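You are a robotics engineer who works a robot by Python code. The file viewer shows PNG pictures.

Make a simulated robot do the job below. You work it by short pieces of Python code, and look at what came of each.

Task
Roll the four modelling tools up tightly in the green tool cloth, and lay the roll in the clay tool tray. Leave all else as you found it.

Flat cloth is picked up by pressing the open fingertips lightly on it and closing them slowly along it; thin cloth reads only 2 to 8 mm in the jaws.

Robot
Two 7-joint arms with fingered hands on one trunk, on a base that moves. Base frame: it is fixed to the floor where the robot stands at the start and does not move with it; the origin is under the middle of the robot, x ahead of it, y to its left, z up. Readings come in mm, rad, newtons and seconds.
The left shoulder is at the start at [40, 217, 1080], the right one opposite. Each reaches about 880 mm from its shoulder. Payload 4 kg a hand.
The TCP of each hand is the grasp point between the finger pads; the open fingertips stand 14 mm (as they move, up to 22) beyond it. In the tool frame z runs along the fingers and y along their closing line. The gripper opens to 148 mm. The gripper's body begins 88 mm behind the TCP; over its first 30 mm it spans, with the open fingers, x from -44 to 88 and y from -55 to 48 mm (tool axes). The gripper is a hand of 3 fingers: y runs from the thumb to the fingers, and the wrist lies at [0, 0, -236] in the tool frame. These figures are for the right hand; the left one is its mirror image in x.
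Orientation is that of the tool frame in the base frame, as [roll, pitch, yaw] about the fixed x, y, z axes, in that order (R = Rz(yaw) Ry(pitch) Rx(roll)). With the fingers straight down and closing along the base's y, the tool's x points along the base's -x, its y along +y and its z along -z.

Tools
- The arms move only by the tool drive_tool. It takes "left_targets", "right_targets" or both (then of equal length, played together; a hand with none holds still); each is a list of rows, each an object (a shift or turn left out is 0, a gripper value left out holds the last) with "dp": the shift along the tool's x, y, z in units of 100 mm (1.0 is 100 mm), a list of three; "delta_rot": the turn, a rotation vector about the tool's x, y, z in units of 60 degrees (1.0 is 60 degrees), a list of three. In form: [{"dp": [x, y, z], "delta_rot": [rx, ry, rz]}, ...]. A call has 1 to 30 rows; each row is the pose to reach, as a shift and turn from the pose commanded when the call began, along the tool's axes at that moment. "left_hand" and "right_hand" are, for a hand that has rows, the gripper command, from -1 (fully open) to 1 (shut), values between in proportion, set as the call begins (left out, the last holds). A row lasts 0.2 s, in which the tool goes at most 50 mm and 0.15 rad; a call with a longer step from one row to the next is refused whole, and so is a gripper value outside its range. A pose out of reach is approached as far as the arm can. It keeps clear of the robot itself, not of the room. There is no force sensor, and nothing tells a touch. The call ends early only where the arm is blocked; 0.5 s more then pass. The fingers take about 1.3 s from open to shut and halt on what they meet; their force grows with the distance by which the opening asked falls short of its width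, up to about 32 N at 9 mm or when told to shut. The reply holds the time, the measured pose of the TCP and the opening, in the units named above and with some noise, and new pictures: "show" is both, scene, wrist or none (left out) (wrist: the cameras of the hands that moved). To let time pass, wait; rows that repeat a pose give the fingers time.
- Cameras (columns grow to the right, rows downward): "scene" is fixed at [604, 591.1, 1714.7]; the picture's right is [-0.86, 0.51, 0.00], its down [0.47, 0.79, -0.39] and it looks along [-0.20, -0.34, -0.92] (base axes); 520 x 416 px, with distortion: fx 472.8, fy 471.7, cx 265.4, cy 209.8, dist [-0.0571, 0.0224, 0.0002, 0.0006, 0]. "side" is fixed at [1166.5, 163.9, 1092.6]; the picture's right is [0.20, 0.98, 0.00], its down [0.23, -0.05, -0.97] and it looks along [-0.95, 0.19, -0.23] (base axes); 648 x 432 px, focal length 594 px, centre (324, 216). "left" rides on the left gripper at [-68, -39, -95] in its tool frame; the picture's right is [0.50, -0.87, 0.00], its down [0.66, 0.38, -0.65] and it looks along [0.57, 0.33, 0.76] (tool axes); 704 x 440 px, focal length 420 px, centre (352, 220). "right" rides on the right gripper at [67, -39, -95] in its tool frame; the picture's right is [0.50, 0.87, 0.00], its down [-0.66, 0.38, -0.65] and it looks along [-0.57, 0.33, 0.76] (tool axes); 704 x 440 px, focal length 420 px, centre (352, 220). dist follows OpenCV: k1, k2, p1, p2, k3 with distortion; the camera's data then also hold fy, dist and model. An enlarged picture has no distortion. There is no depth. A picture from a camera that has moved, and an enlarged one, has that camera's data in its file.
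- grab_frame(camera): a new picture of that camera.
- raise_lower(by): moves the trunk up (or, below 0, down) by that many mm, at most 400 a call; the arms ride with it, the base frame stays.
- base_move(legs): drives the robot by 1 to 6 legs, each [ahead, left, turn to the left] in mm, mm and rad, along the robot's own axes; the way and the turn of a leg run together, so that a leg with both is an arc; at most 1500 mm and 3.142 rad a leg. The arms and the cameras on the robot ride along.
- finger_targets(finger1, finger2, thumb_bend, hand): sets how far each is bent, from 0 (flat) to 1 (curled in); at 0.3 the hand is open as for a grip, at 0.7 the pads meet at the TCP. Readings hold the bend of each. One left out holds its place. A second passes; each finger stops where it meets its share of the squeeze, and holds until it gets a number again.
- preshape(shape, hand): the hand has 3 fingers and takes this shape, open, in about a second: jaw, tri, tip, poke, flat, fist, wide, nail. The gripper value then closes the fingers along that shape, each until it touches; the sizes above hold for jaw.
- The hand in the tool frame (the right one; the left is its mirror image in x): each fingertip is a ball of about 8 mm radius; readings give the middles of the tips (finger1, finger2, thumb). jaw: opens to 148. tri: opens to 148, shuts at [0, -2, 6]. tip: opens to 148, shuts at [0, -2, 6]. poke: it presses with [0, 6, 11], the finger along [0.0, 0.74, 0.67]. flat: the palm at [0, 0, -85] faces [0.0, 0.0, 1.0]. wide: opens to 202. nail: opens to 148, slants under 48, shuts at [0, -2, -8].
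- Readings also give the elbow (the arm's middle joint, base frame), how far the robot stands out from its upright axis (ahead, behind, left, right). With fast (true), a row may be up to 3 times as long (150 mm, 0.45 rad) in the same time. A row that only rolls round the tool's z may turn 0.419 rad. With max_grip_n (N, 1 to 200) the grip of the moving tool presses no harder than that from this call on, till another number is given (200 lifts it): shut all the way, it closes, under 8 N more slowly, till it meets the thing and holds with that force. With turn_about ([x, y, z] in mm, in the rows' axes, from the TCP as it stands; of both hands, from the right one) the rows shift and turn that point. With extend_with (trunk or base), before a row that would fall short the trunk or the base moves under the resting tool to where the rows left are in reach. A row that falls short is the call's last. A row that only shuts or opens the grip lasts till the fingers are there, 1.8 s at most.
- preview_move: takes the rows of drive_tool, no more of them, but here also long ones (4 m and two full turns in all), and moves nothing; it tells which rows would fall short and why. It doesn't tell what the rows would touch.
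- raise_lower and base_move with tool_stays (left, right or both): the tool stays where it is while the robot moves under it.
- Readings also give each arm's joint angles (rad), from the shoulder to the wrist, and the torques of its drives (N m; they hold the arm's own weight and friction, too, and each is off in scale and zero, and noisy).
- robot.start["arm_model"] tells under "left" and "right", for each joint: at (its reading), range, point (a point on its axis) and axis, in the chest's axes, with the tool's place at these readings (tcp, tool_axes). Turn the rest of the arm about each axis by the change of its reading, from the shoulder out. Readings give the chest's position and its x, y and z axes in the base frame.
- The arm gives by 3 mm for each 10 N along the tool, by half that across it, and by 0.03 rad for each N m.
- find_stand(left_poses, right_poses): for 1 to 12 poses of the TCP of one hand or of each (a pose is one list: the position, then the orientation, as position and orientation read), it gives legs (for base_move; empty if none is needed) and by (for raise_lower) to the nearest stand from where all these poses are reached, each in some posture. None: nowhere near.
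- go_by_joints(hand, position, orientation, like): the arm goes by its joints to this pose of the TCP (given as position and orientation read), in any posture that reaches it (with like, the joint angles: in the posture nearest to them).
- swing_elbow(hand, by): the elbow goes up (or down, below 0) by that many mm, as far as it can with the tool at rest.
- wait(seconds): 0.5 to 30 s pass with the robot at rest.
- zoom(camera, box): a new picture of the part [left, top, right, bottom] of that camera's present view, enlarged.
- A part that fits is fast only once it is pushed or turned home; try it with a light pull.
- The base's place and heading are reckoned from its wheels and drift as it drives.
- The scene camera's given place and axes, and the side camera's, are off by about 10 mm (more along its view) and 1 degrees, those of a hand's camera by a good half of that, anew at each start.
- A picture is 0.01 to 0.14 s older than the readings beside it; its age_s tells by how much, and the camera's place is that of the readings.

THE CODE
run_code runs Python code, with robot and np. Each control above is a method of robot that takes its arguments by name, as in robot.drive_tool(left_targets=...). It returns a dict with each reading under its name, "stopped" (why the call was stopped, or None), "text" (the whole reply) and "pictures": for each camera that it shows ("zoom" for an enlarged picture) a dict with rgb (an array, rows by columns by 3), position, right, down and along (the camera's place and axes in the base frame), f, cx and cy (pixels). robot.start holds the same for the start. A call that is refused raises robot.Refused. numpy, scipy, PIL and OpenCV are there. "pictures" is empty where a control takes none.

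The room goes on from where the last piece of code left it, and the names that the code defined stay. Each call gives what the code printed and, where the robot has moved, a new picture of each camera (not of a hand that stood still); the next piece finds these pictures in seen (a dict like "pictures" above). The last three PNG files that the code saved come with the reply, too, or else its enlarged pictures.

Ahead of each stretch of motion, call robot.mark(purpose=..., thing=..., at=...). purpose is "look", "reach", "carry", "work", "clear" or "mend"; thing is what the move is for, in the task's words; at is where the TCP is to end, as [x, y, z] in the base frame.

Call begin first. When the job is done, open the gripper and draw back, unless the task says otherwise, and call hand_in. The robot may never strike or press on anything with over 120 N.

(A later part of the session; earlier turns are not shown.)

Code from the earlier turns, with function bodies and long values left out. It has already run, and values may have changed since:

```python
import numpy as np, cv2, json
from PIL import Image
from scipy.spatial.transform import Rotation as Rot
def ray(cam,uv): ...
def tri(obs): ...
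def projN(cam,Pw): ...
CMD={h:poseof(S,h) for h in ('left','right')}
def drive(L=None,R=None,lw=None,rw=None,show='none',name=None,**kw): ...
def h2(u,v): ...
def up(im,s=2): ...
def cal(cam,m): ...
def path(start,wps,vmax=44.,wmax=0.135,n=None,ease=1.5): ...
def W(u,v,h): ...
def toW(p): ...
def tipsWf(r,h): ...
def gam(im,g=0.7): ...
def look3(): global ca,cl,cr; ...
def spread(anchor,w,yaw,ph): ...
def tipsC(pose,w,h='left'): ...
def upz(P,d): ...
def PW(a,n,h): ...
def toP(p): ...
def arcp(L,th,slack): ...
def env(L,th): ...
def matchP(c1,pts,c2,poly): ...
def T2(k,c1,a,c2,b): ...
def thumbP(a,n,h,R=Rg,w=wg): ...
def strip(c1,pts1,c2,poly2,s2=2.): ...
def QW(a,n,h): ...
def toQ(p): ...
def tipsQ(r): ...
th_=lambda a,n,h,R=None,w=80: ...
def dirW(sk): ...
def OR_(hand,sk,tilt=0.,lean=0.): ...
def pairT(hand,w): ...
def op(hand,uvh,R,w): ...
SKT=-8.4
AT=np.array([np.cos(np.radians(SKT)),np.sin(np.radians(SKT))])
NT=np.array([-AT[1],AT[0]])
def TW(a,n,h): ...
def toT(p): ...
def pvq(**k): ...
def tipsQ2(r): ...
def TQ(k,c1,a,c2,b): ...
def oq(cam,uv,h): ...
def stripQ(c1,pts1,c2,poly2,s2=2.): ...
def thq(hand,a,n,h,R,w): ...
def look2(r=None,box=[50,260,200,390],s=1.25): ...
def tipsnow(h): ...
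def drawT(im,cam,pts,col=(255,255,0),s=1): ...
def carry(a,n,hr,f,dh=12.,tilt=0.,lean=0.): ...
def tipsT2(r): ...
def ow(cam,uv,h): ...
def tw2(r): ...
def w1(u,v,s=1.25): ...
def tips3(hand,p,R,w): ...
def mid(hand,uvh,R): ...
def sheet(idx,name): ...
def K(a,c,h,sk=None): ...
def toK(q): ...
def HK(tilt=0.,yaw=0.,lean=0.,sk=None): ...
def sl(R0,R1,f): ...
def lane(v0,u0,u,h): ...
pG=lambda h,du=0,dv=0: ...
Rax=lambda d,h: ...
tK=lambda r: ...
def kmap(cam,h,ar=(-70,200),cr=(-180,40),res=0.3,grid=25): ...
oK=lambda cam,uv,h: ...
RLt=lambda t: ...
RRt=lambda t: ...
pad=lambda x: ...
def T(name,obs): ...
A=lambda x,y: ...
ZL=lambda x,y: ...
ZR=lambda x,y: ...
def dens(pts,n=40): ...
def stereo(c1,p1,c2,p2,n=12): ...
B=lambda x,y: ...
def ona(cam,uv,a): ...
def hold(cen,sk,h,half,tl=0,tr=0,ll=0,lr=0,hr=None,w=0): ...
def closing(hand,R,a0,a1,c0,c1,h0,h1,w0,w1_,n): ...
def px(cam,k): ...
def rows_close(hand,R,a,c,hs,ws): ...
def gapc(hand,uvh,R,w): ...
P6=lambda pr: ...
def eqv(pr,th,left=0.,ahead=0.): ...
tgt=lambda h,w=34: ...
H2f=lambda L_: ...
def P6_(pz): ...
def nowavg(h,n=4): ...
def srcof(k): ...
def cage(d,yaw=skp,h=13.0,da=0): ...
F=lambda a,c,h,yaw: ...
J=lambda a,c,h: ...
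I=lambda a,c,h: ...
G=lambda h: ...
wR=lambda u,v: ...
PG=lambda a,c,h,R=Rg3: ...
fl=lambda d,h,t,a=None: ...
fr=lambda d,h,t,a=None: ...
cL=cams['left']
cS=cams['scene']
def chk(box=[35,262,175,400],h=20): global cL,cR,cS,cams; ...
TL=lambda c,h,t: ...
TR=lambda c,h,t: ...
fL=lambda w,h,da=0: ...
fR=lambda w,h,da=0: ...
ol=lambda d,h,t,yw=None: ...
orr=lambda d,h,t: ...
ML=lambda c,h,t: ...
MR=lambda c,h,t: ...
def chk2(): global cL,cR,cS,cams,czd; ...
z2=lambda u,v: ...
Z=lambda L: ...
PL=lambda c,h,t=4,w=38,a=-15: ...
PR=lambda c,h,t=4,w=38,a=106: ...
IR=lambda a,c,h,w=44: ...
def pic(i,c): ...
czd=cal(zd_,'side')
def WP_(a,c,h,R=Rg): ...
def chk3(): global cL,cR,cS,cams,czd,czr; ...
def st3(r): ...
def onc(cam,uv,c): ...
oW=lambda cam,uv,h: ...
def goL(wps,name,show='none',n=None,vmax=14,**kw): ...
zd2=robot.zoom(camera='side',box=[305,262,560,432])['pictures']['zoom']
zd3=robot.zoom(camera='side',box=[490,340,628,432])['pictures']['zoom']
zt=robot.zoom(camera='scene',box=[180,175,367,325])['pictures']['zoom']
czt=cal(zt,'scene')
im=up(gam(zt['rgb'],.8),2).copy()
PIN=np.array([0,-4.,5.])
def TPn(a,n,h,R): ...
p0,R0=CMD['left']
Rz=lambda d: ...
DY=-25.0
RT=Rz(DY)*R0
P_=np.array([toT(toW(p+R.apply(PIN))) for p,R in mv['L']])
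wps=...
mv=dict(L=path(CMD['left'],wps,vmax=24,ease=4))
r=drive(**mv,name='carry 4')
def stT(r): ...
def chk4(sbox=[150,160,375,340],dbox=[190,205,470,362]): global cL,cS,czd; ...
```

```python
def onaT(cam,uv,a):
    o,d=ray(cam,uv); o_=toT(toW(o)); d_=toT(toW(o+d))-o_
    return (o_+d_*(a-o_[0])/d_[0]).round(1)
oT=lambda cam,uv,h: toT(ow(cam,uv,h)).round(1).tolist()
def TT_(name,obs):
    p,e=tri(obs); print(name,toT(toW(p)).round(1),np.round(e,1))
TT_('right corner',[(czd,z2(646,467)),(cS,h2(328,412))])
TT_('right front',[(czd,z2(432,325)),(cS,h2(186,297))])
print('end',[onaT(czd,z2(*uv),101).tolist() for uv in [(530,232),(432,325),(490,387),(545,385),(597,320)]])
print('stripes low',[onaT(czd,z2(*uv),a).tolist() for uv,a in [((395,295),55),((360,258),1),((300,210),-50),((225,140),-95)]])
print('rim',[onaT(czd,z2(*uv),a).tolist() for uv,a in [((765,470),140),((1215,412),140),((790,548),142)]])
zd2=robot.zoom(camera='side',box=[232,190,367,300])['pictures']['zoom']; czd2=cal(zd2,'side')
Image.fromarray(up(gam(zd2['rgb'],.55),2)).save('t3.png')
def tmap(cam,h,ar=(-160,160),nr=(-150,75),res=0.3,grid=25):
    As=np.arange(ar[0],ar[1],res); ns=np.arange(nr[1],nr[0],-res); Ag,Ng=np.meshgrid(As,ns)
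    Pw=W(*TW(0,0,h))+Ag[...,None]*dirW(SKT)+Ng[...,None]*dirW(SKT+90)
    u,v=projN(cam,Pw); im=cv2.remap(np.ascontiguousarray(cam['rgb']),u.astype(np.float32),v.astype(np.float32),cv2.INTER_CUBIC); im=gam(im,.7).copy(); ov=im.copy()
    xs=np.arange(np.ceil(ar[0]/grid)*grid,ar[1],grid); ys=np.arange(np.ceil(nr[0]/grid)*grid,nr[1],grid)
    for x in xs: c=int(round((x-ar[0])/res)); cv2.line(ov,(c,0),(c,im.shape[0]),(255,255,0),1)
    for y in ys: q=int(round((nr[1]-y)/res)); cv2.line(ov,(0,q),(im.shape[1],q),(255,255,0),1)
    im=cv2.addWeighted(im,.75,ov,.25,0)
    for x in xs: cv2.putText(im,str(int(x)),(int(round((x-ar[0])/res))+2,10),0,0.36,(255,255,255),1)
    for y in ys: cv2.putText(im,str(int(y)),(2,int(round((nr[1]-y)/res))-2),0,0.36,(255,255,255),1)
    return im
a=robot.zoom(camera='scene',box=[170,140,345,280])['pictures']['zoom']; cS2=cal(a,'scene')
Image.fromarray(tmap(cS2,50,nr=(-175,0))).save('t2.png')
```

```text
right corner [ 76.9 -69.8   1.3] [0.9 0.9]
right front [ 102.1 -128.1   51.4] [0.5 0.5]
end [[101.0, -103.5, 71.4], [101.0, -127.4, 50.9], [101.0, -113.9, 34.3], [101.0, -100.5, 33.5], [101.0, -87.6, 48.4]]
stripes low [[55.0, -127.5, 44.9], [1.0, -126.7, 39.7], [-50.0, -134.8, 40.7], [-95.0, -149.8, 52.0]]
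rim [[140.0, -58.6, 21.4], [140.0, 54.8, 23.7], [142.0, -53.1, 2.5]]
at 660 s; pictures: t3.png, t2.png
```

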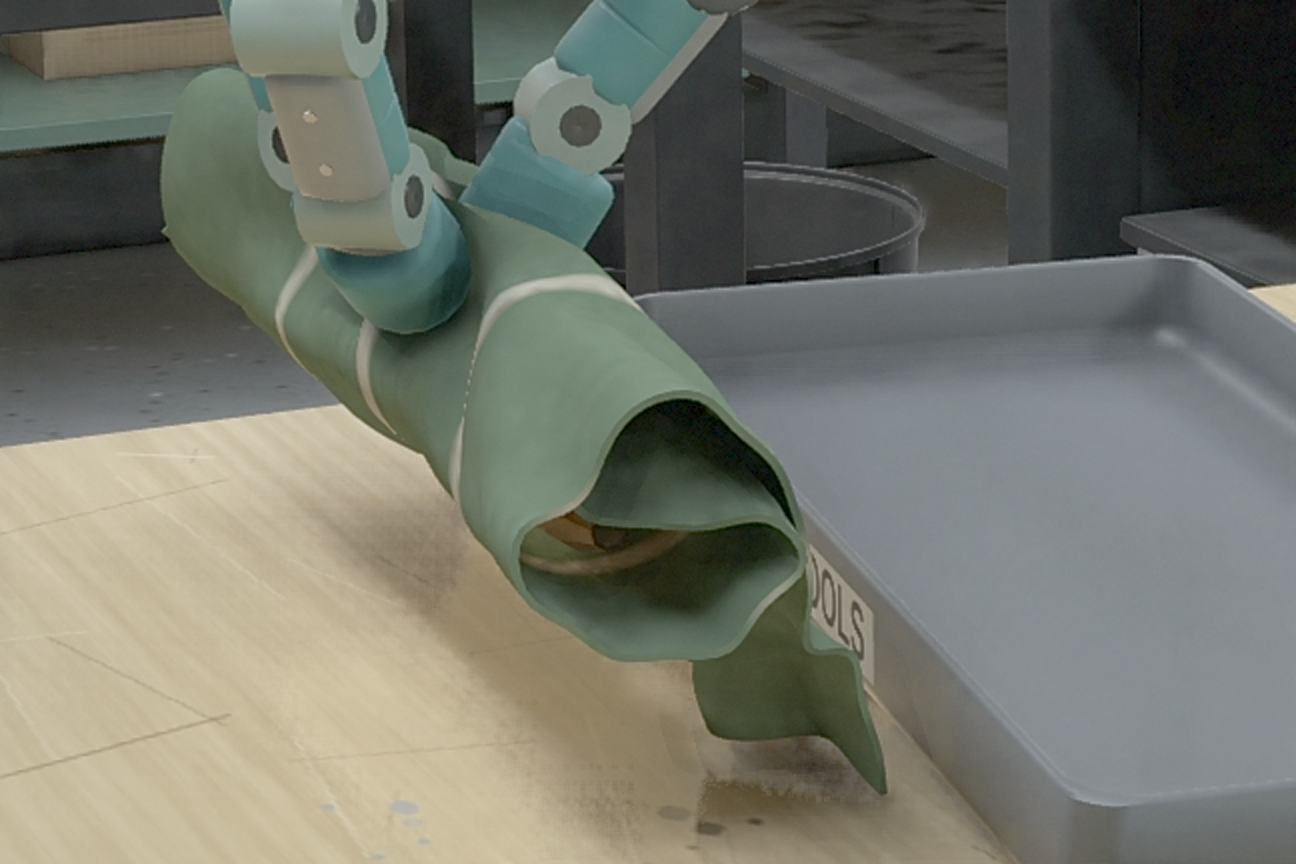

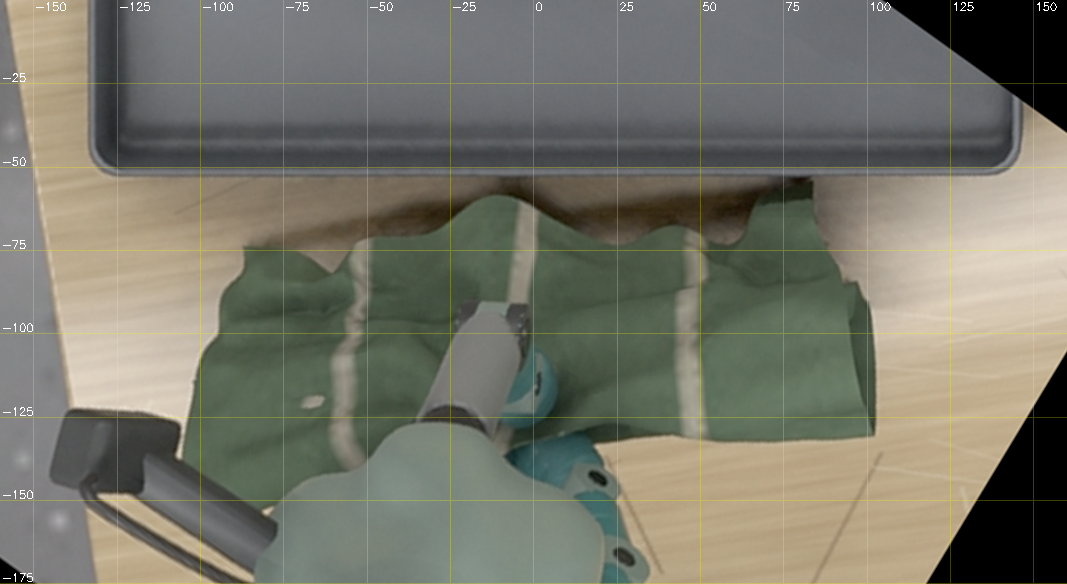

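```python
wps=[TPn(4,-95,70.5,RT),TPn(4,-65,70,RT),TPn(4,-40,69,RT)]
mv=dict(L=path(CMD['left'],wps,vmax=10,ease=2))
print(len(mv['L']),pvq(**mv))
r=drive(**mv,name='over rim'); stT(r)
chk4(sbox=[170,150,370,330],dbox=[262,185,462,318])
```

```text
10 every row is in reach
[[-3.8, -45.6, 70.0], [10.3, -46.3, 70.4], [4.7, -30.3, 70.8]] 10.4 [0.71, 0.71, 0.65] [[-7.3, 1.8, 4.9], [6.8, 1.7, 4.5], [0.3, -14.0, 4.0]] tcp h 74.9 cmd 74.0 662.3
at 663 s; pictures: scene, left, side, t1.png, t2.png, t3.png
```

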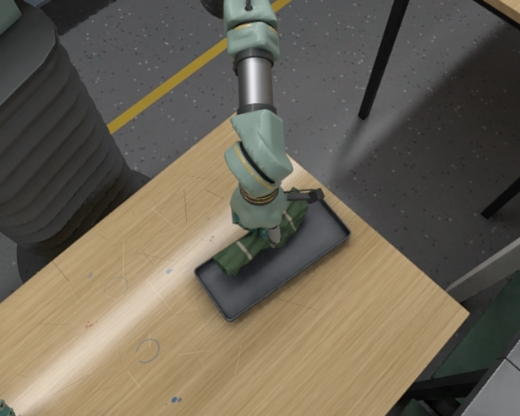

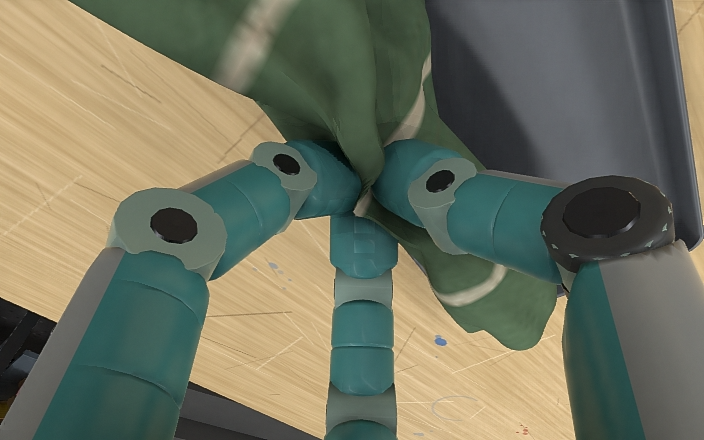

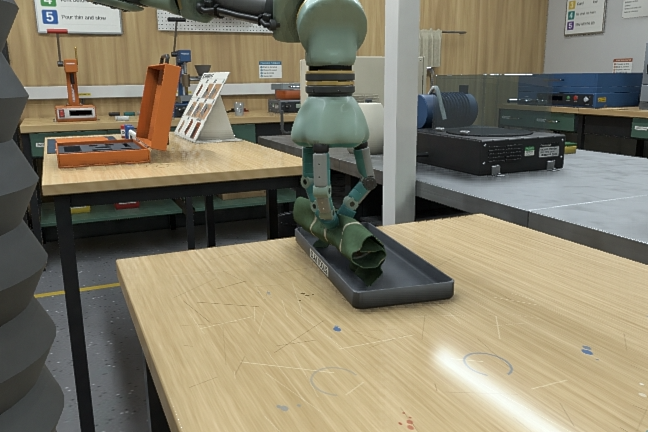

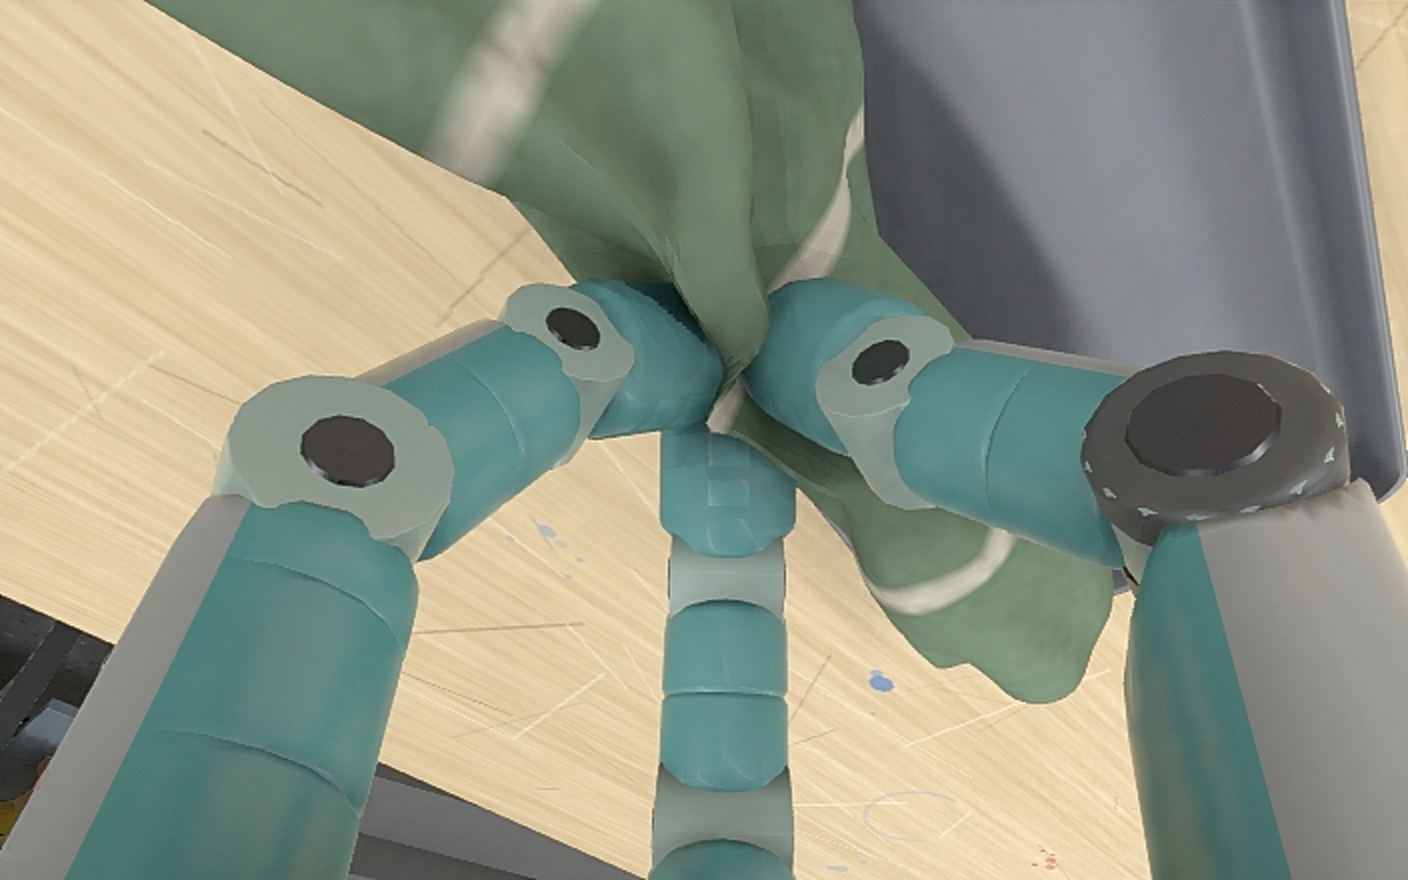

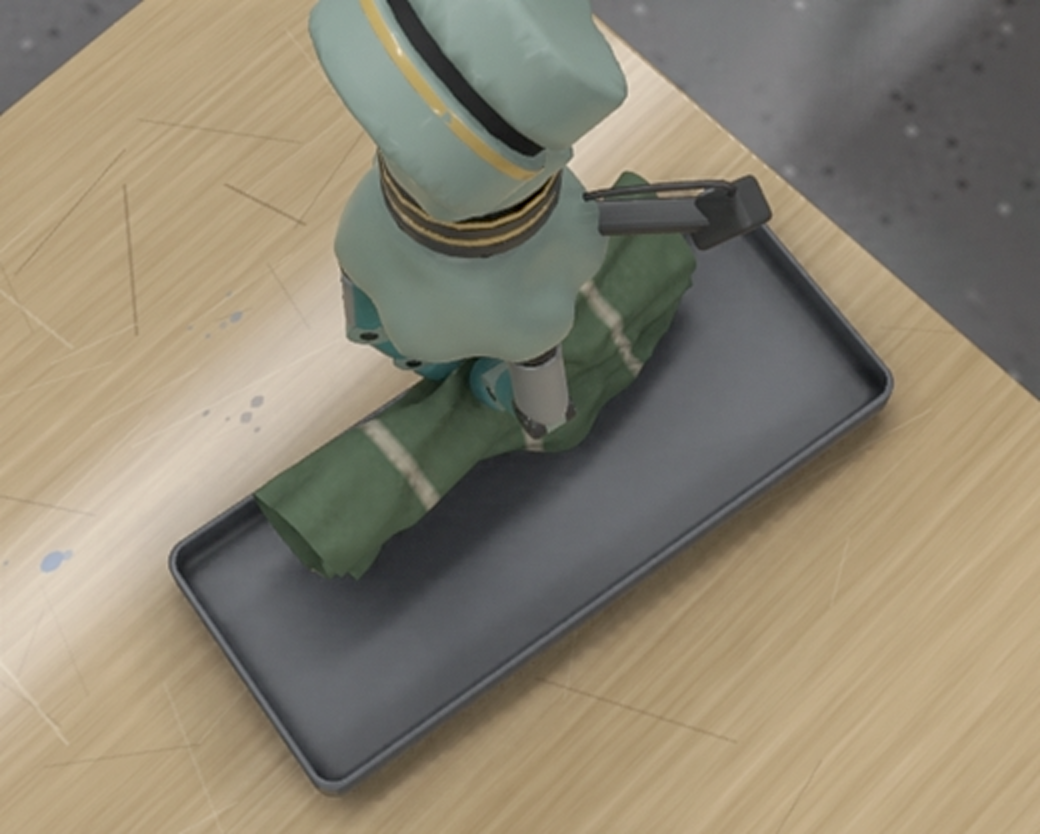

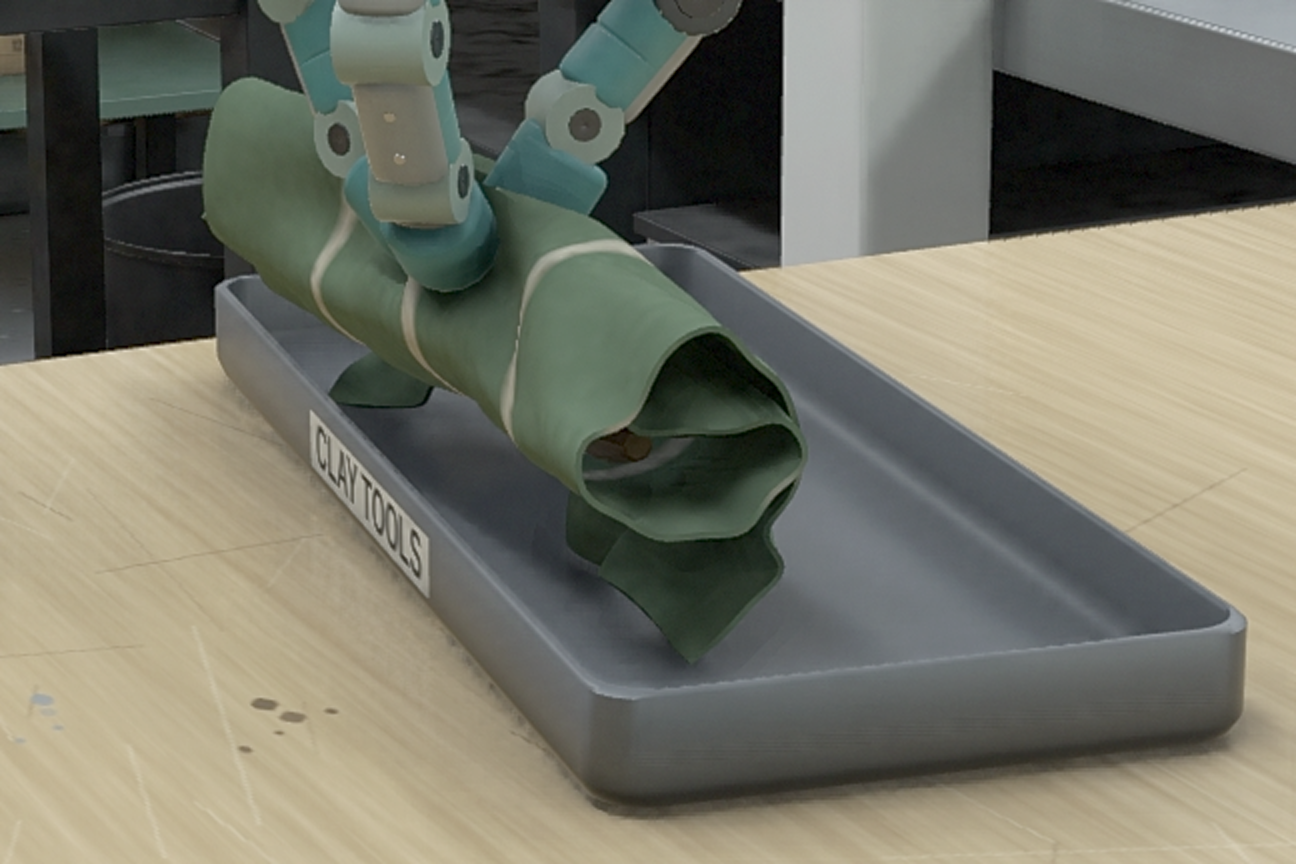

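```python
wps=[TPn(4,-28,61,RT),TPn(4,-12,52,RT),TPn(4,0,47.5,RT)]
mv=dict(L=path(CMD['left'],wps,vmax=7,ease=1.5))
print(len(mv['L']),pvq(**mv))
r=drive(**mv,name='into tray'); stT(r)
chk4(sbox=[180,165,367,330],dbox=[285,200,465,320])
```

```text
9 every row is in reach
[[-6.4, -7.3, 47.0], [7.7, -8.0, 47.4], [2.1, 8.1, 47.8]] 10.4 [0.71, 0.71, 0.65] [[-7.3, 1.8, 4.9], [6.8, 1.7, 4.5], [0.3, -14.0, 4.0]] tcp h 51.9 cmd 52.5 664.7
at 665 s; pictures: scene, left, side, t1.png, t2.png, t3.png
```

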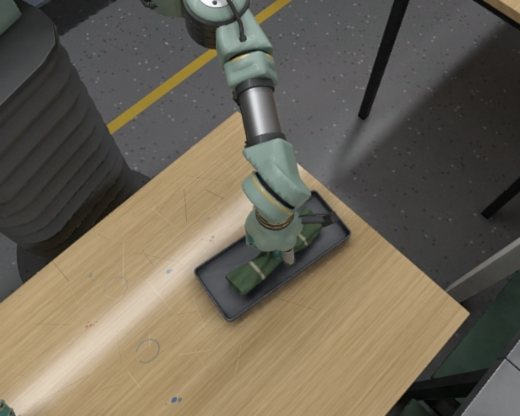

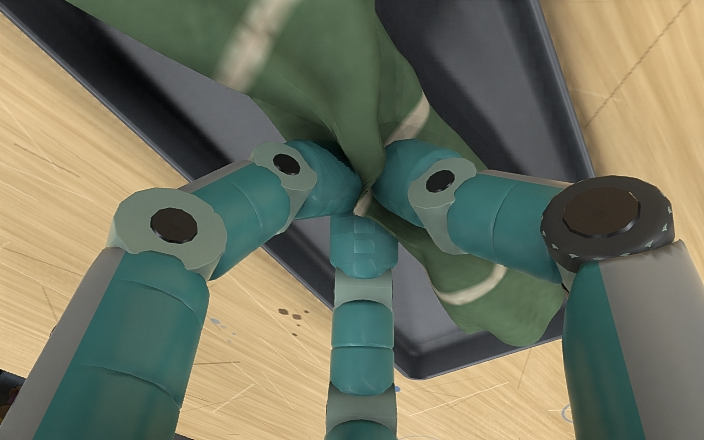

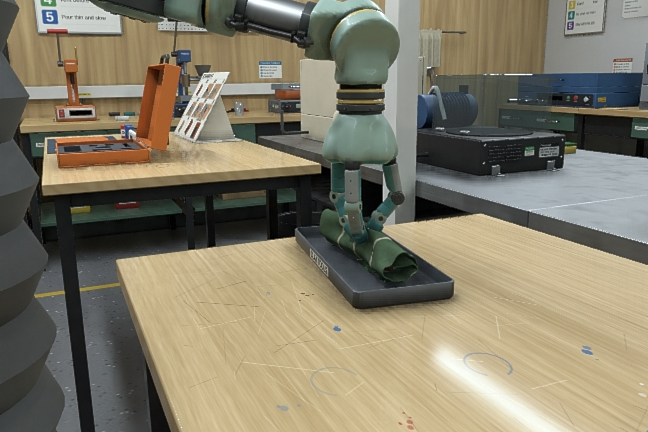

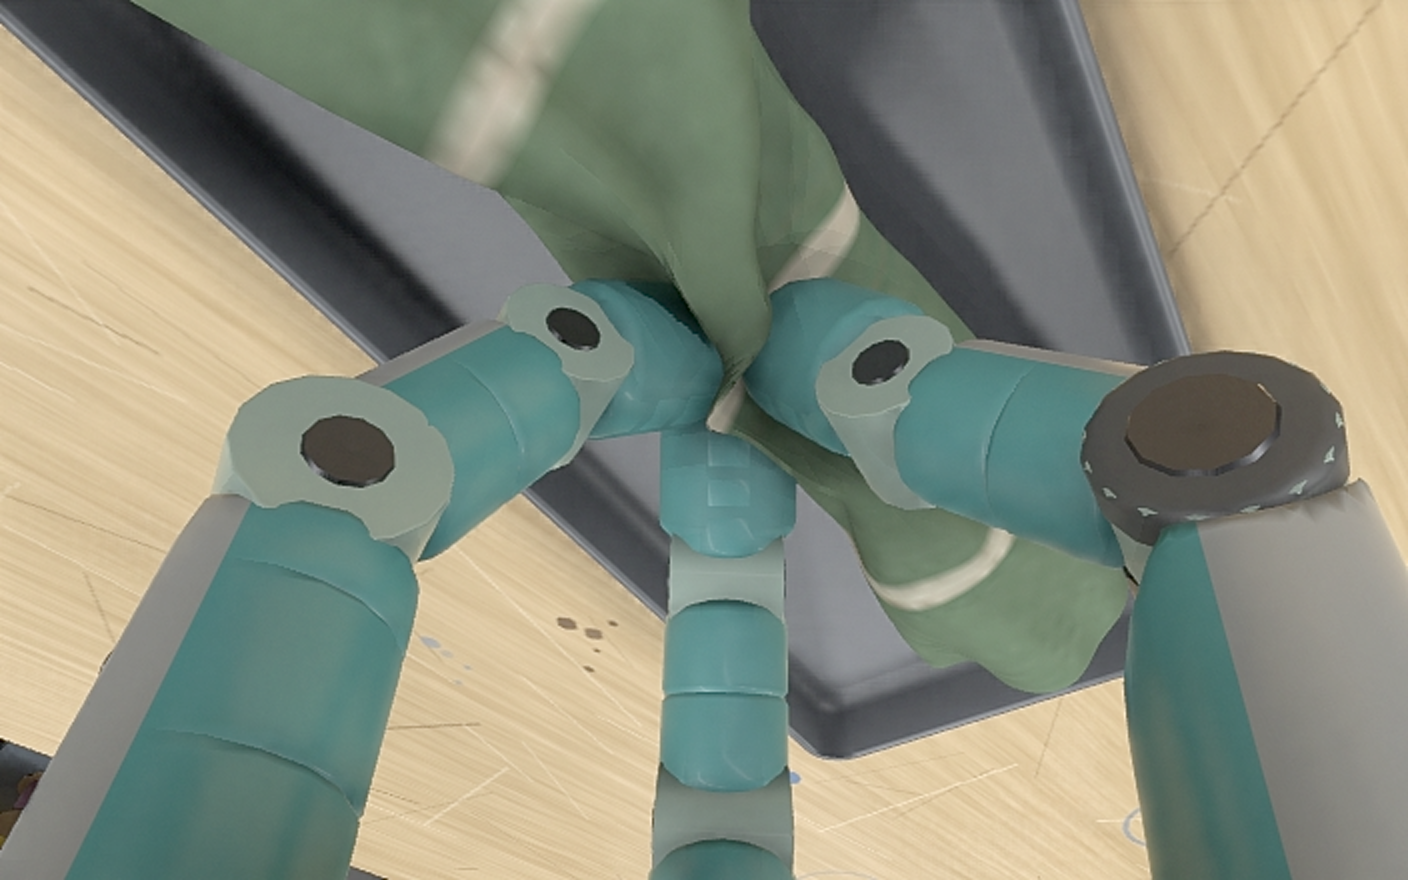

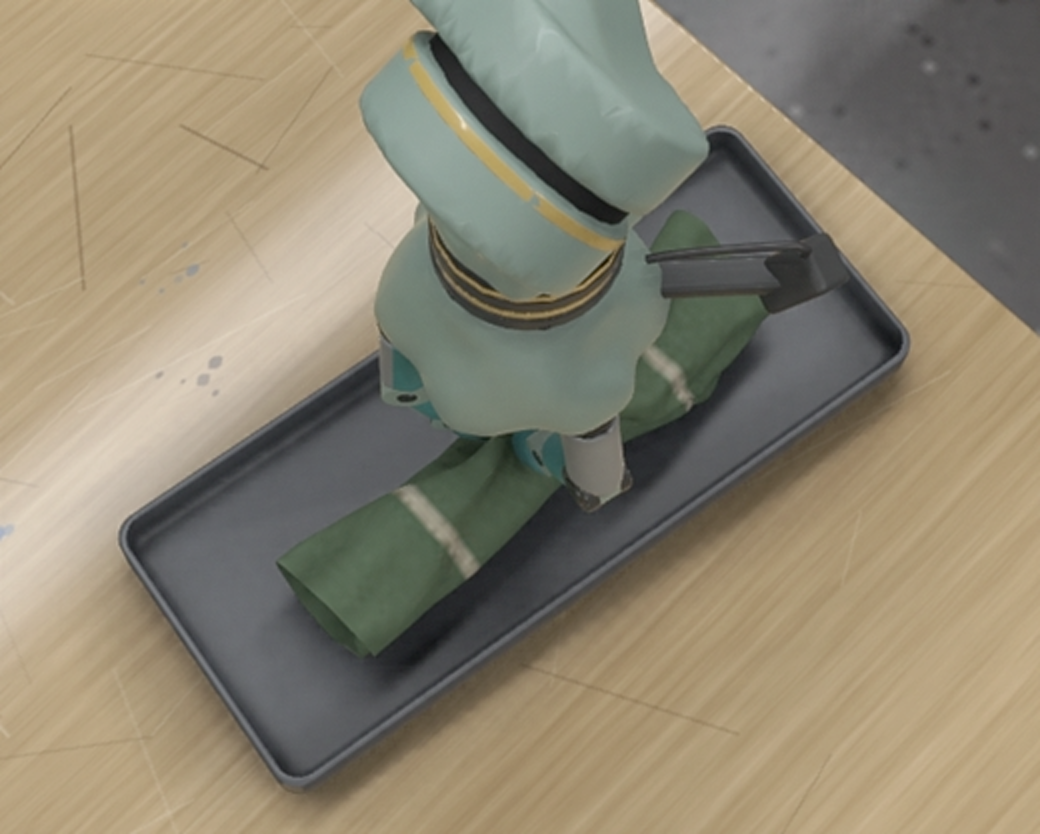

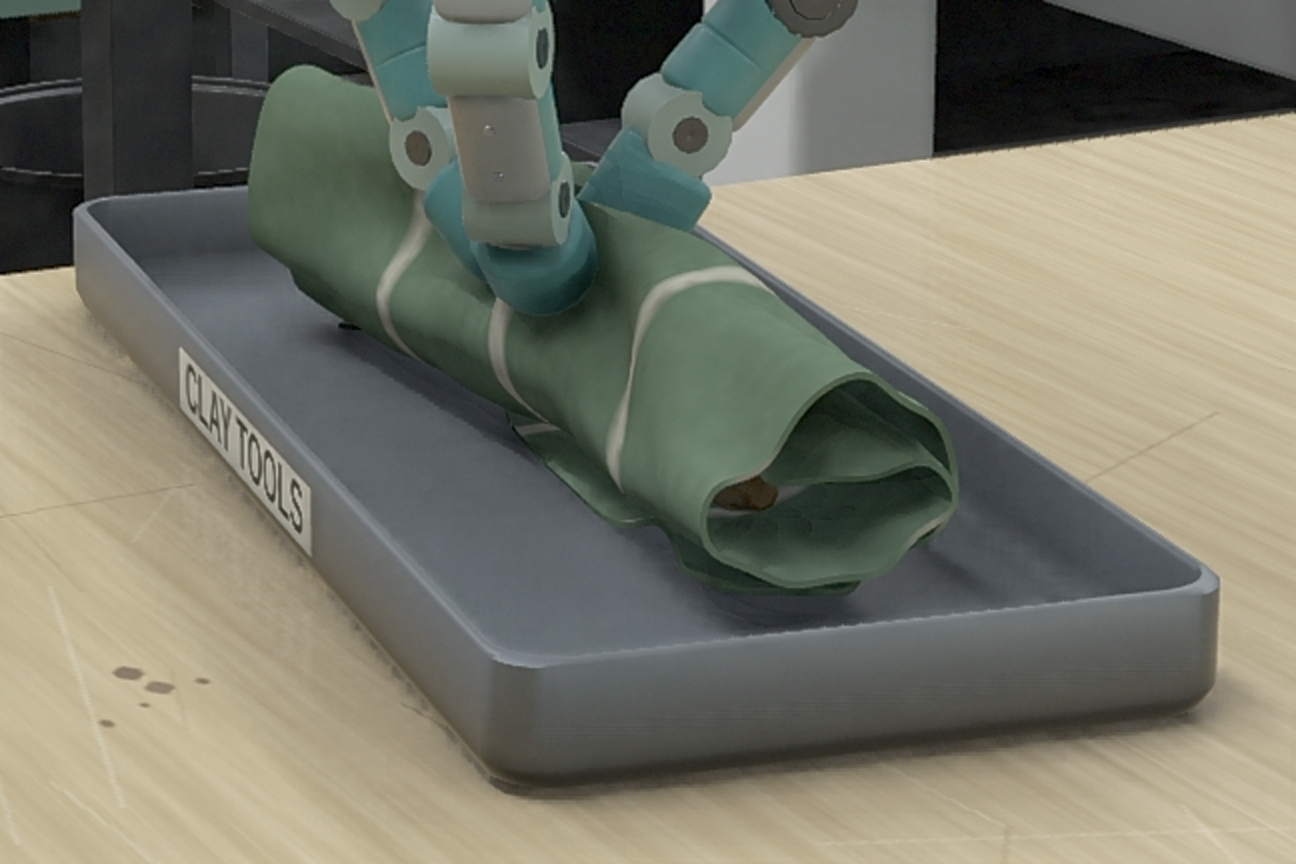

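```python
r=goL([TPn(4,5,43.5,RT),TPn(4,7,40,RT)],'set down',n=4); stT(r)
chk4(sbox=[180,165,367,330],dbox=[285,200,465,320])
```

```text
[[-4.8, 1.4, 39.6], [9.3, 0.8, 40.0], [3.7, 16.8, 40.4]] 10.4 [0.71, 0.71, 0.65] [[-7.3, 1.8, 4.9], [6.8, 1.7, 4.5], [0.3, -14.0, 4.0]] tcp h 44.5 cmd 45.0 665.9
at 667 s; pictures: scene, left, side, t1.png, t2.png, t3.png
```

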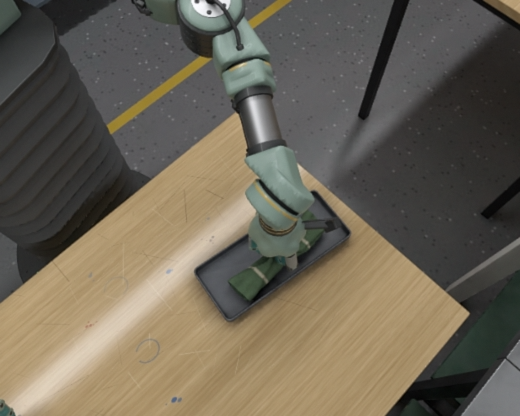

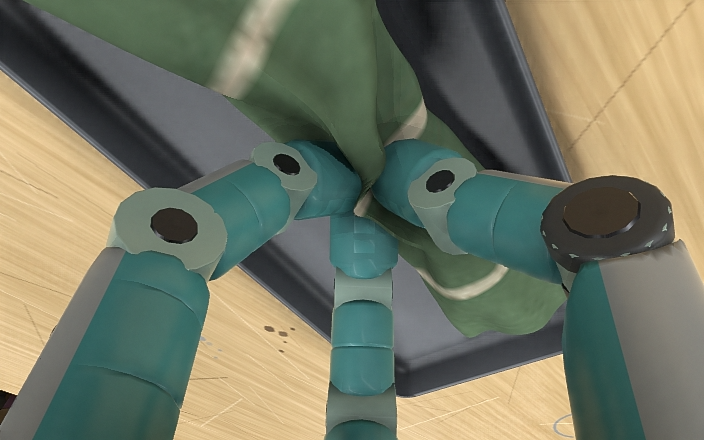

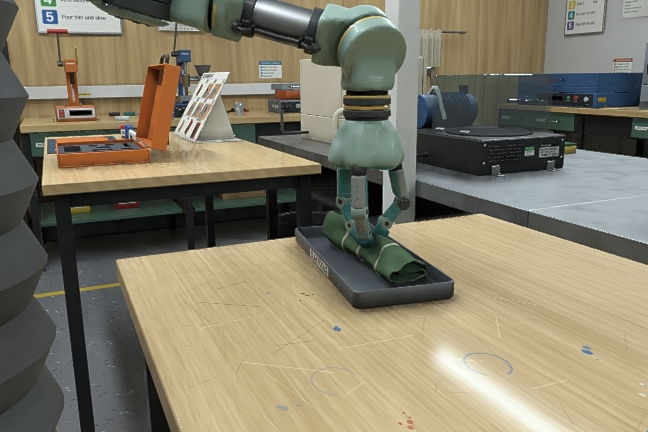

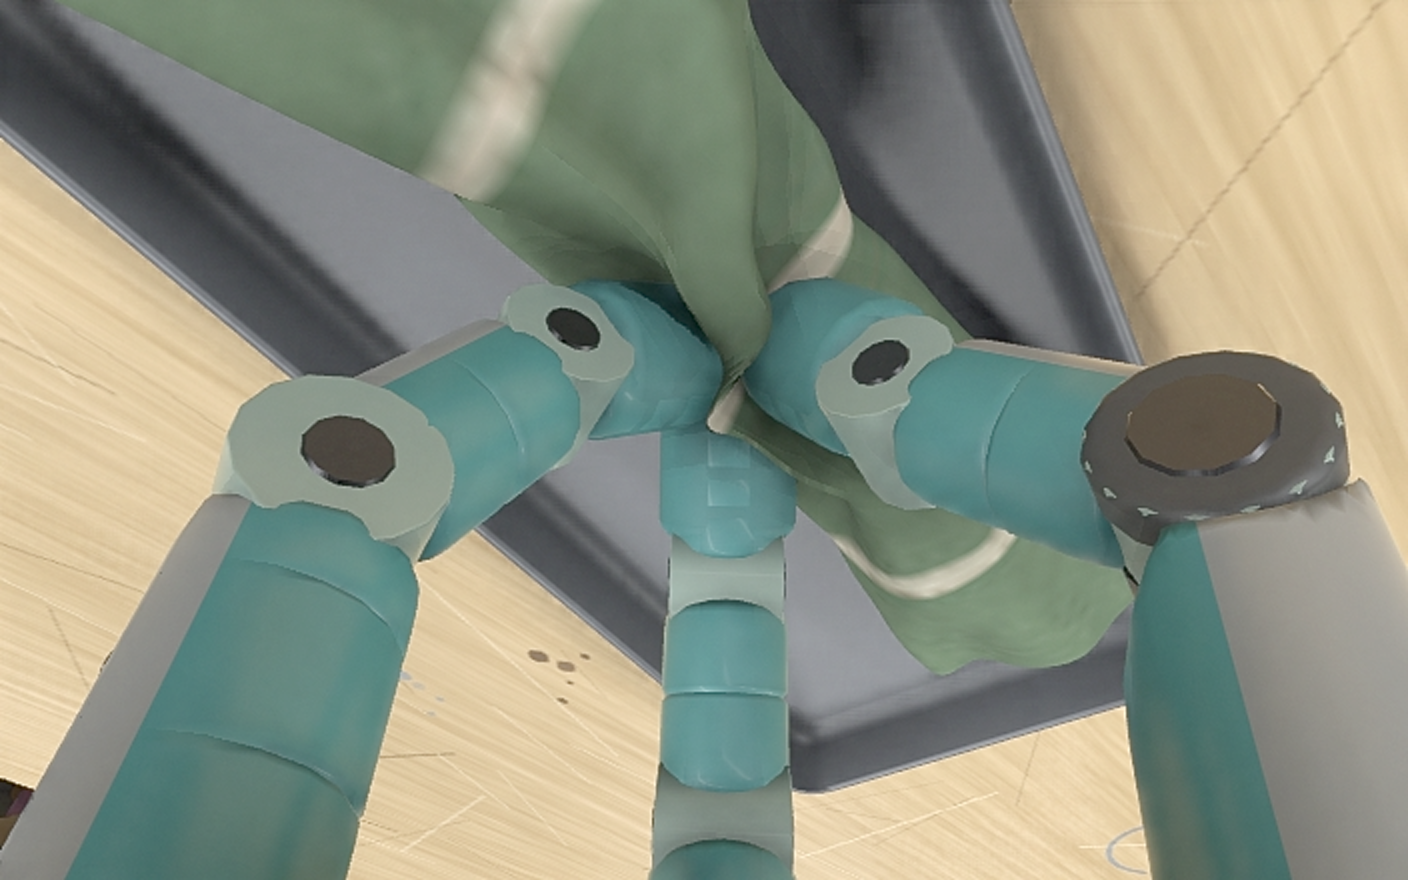

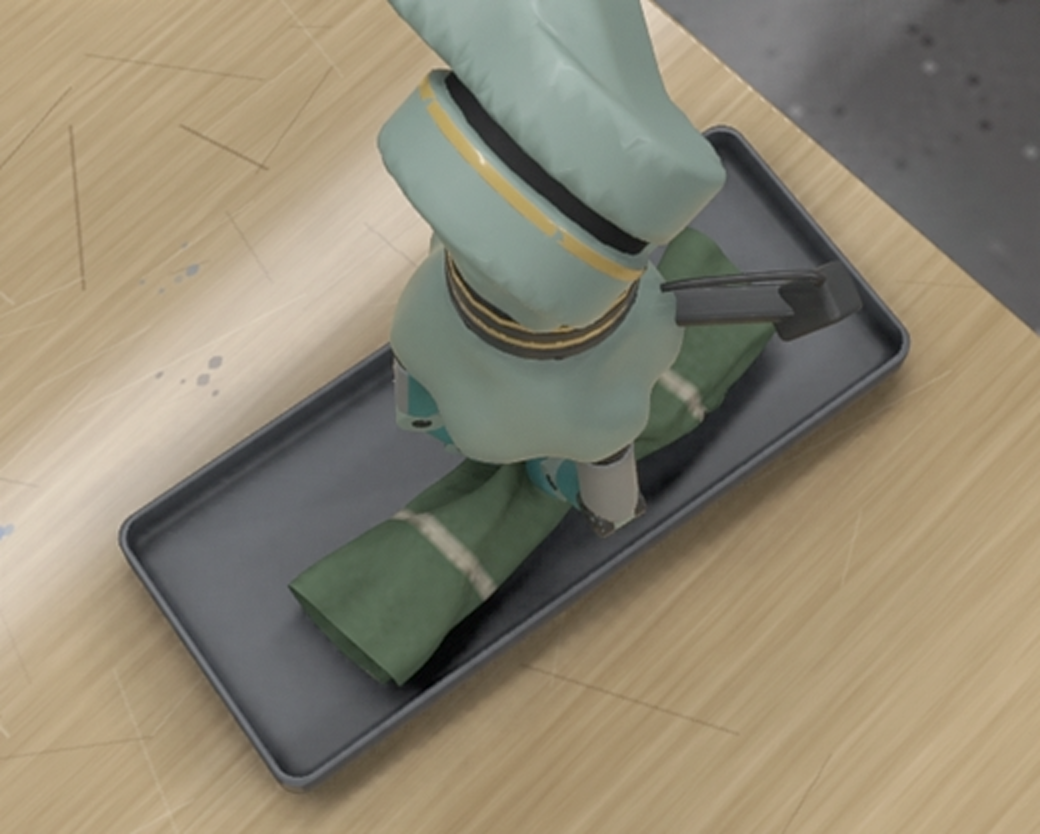

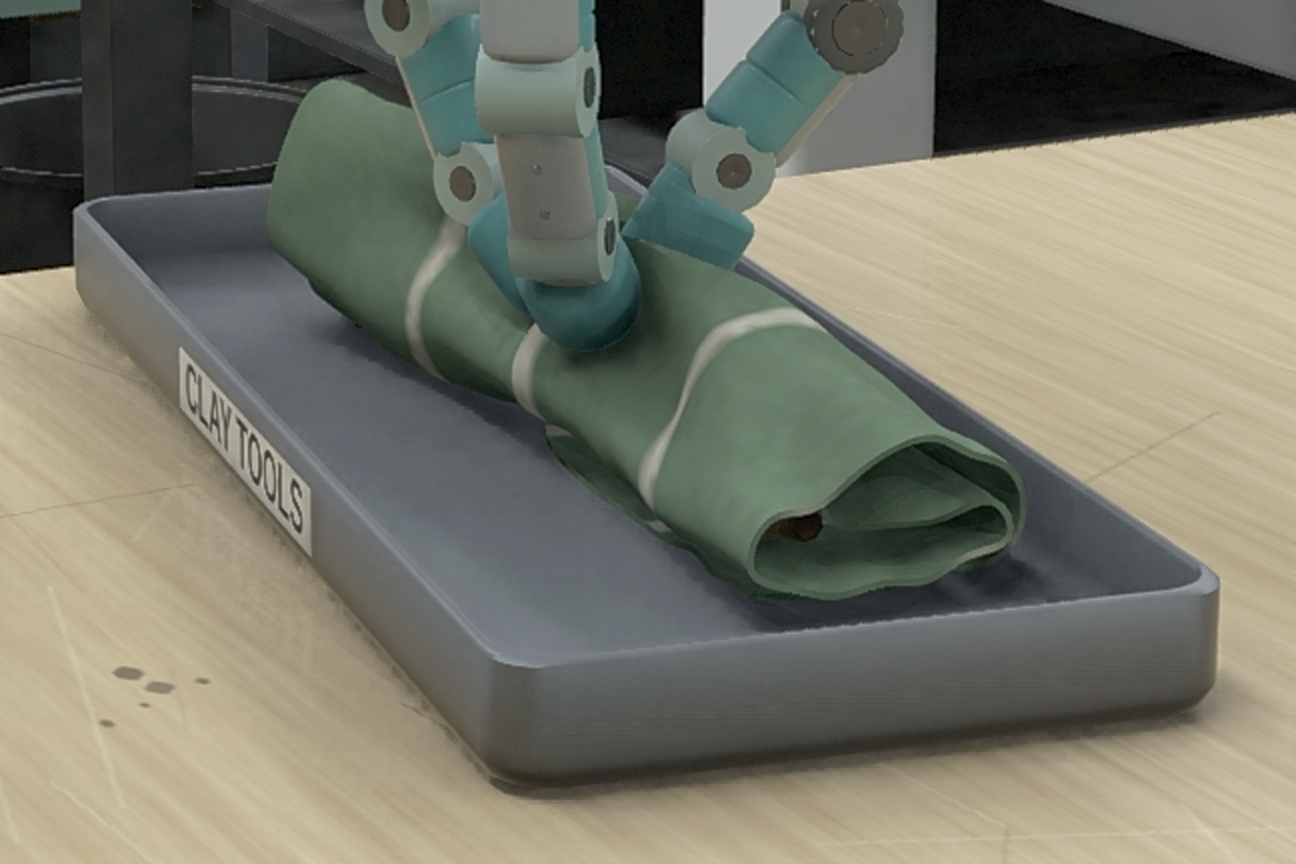

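```python
robot.mark(purpose='clear',thing='the roll',at=TPn(4,2,90,RT)[0].tolist())
p0,R0=CMD['left']
Lp=[(p0,R0),(p0+np.array([0,0,.5]),R0)]
Lp+=path(Lp[-1],[TPn(4,7,56,RT)+(6,),TPn(4,2,90,RT)+(14,)],vmax=14)
print(pvq(L=Lp))
r=drive(L=Lp,lw=36,max_grip_n=200,name='let go in tray'); stT(r)
chk4(sbox=[180,165,367,330],dbox=[285,200,465,320])
```

```text
every row is in reach
[[-19.9, -13.9, 89.0], [25.3, -16.9, 89.2], [5.8, 22.9, 88.6]] 35.2 [0.6, 0.6, 0.61] [[-23.2, 12.9, 5.5], [22.1, 13.4, 5.3], [0.5, -25.2, 5.8]] tcp h 94.5 cmd 95.0 670.3
at 670 s; pictures: scene, left, side, t1.png, t2.png, t3.png
```

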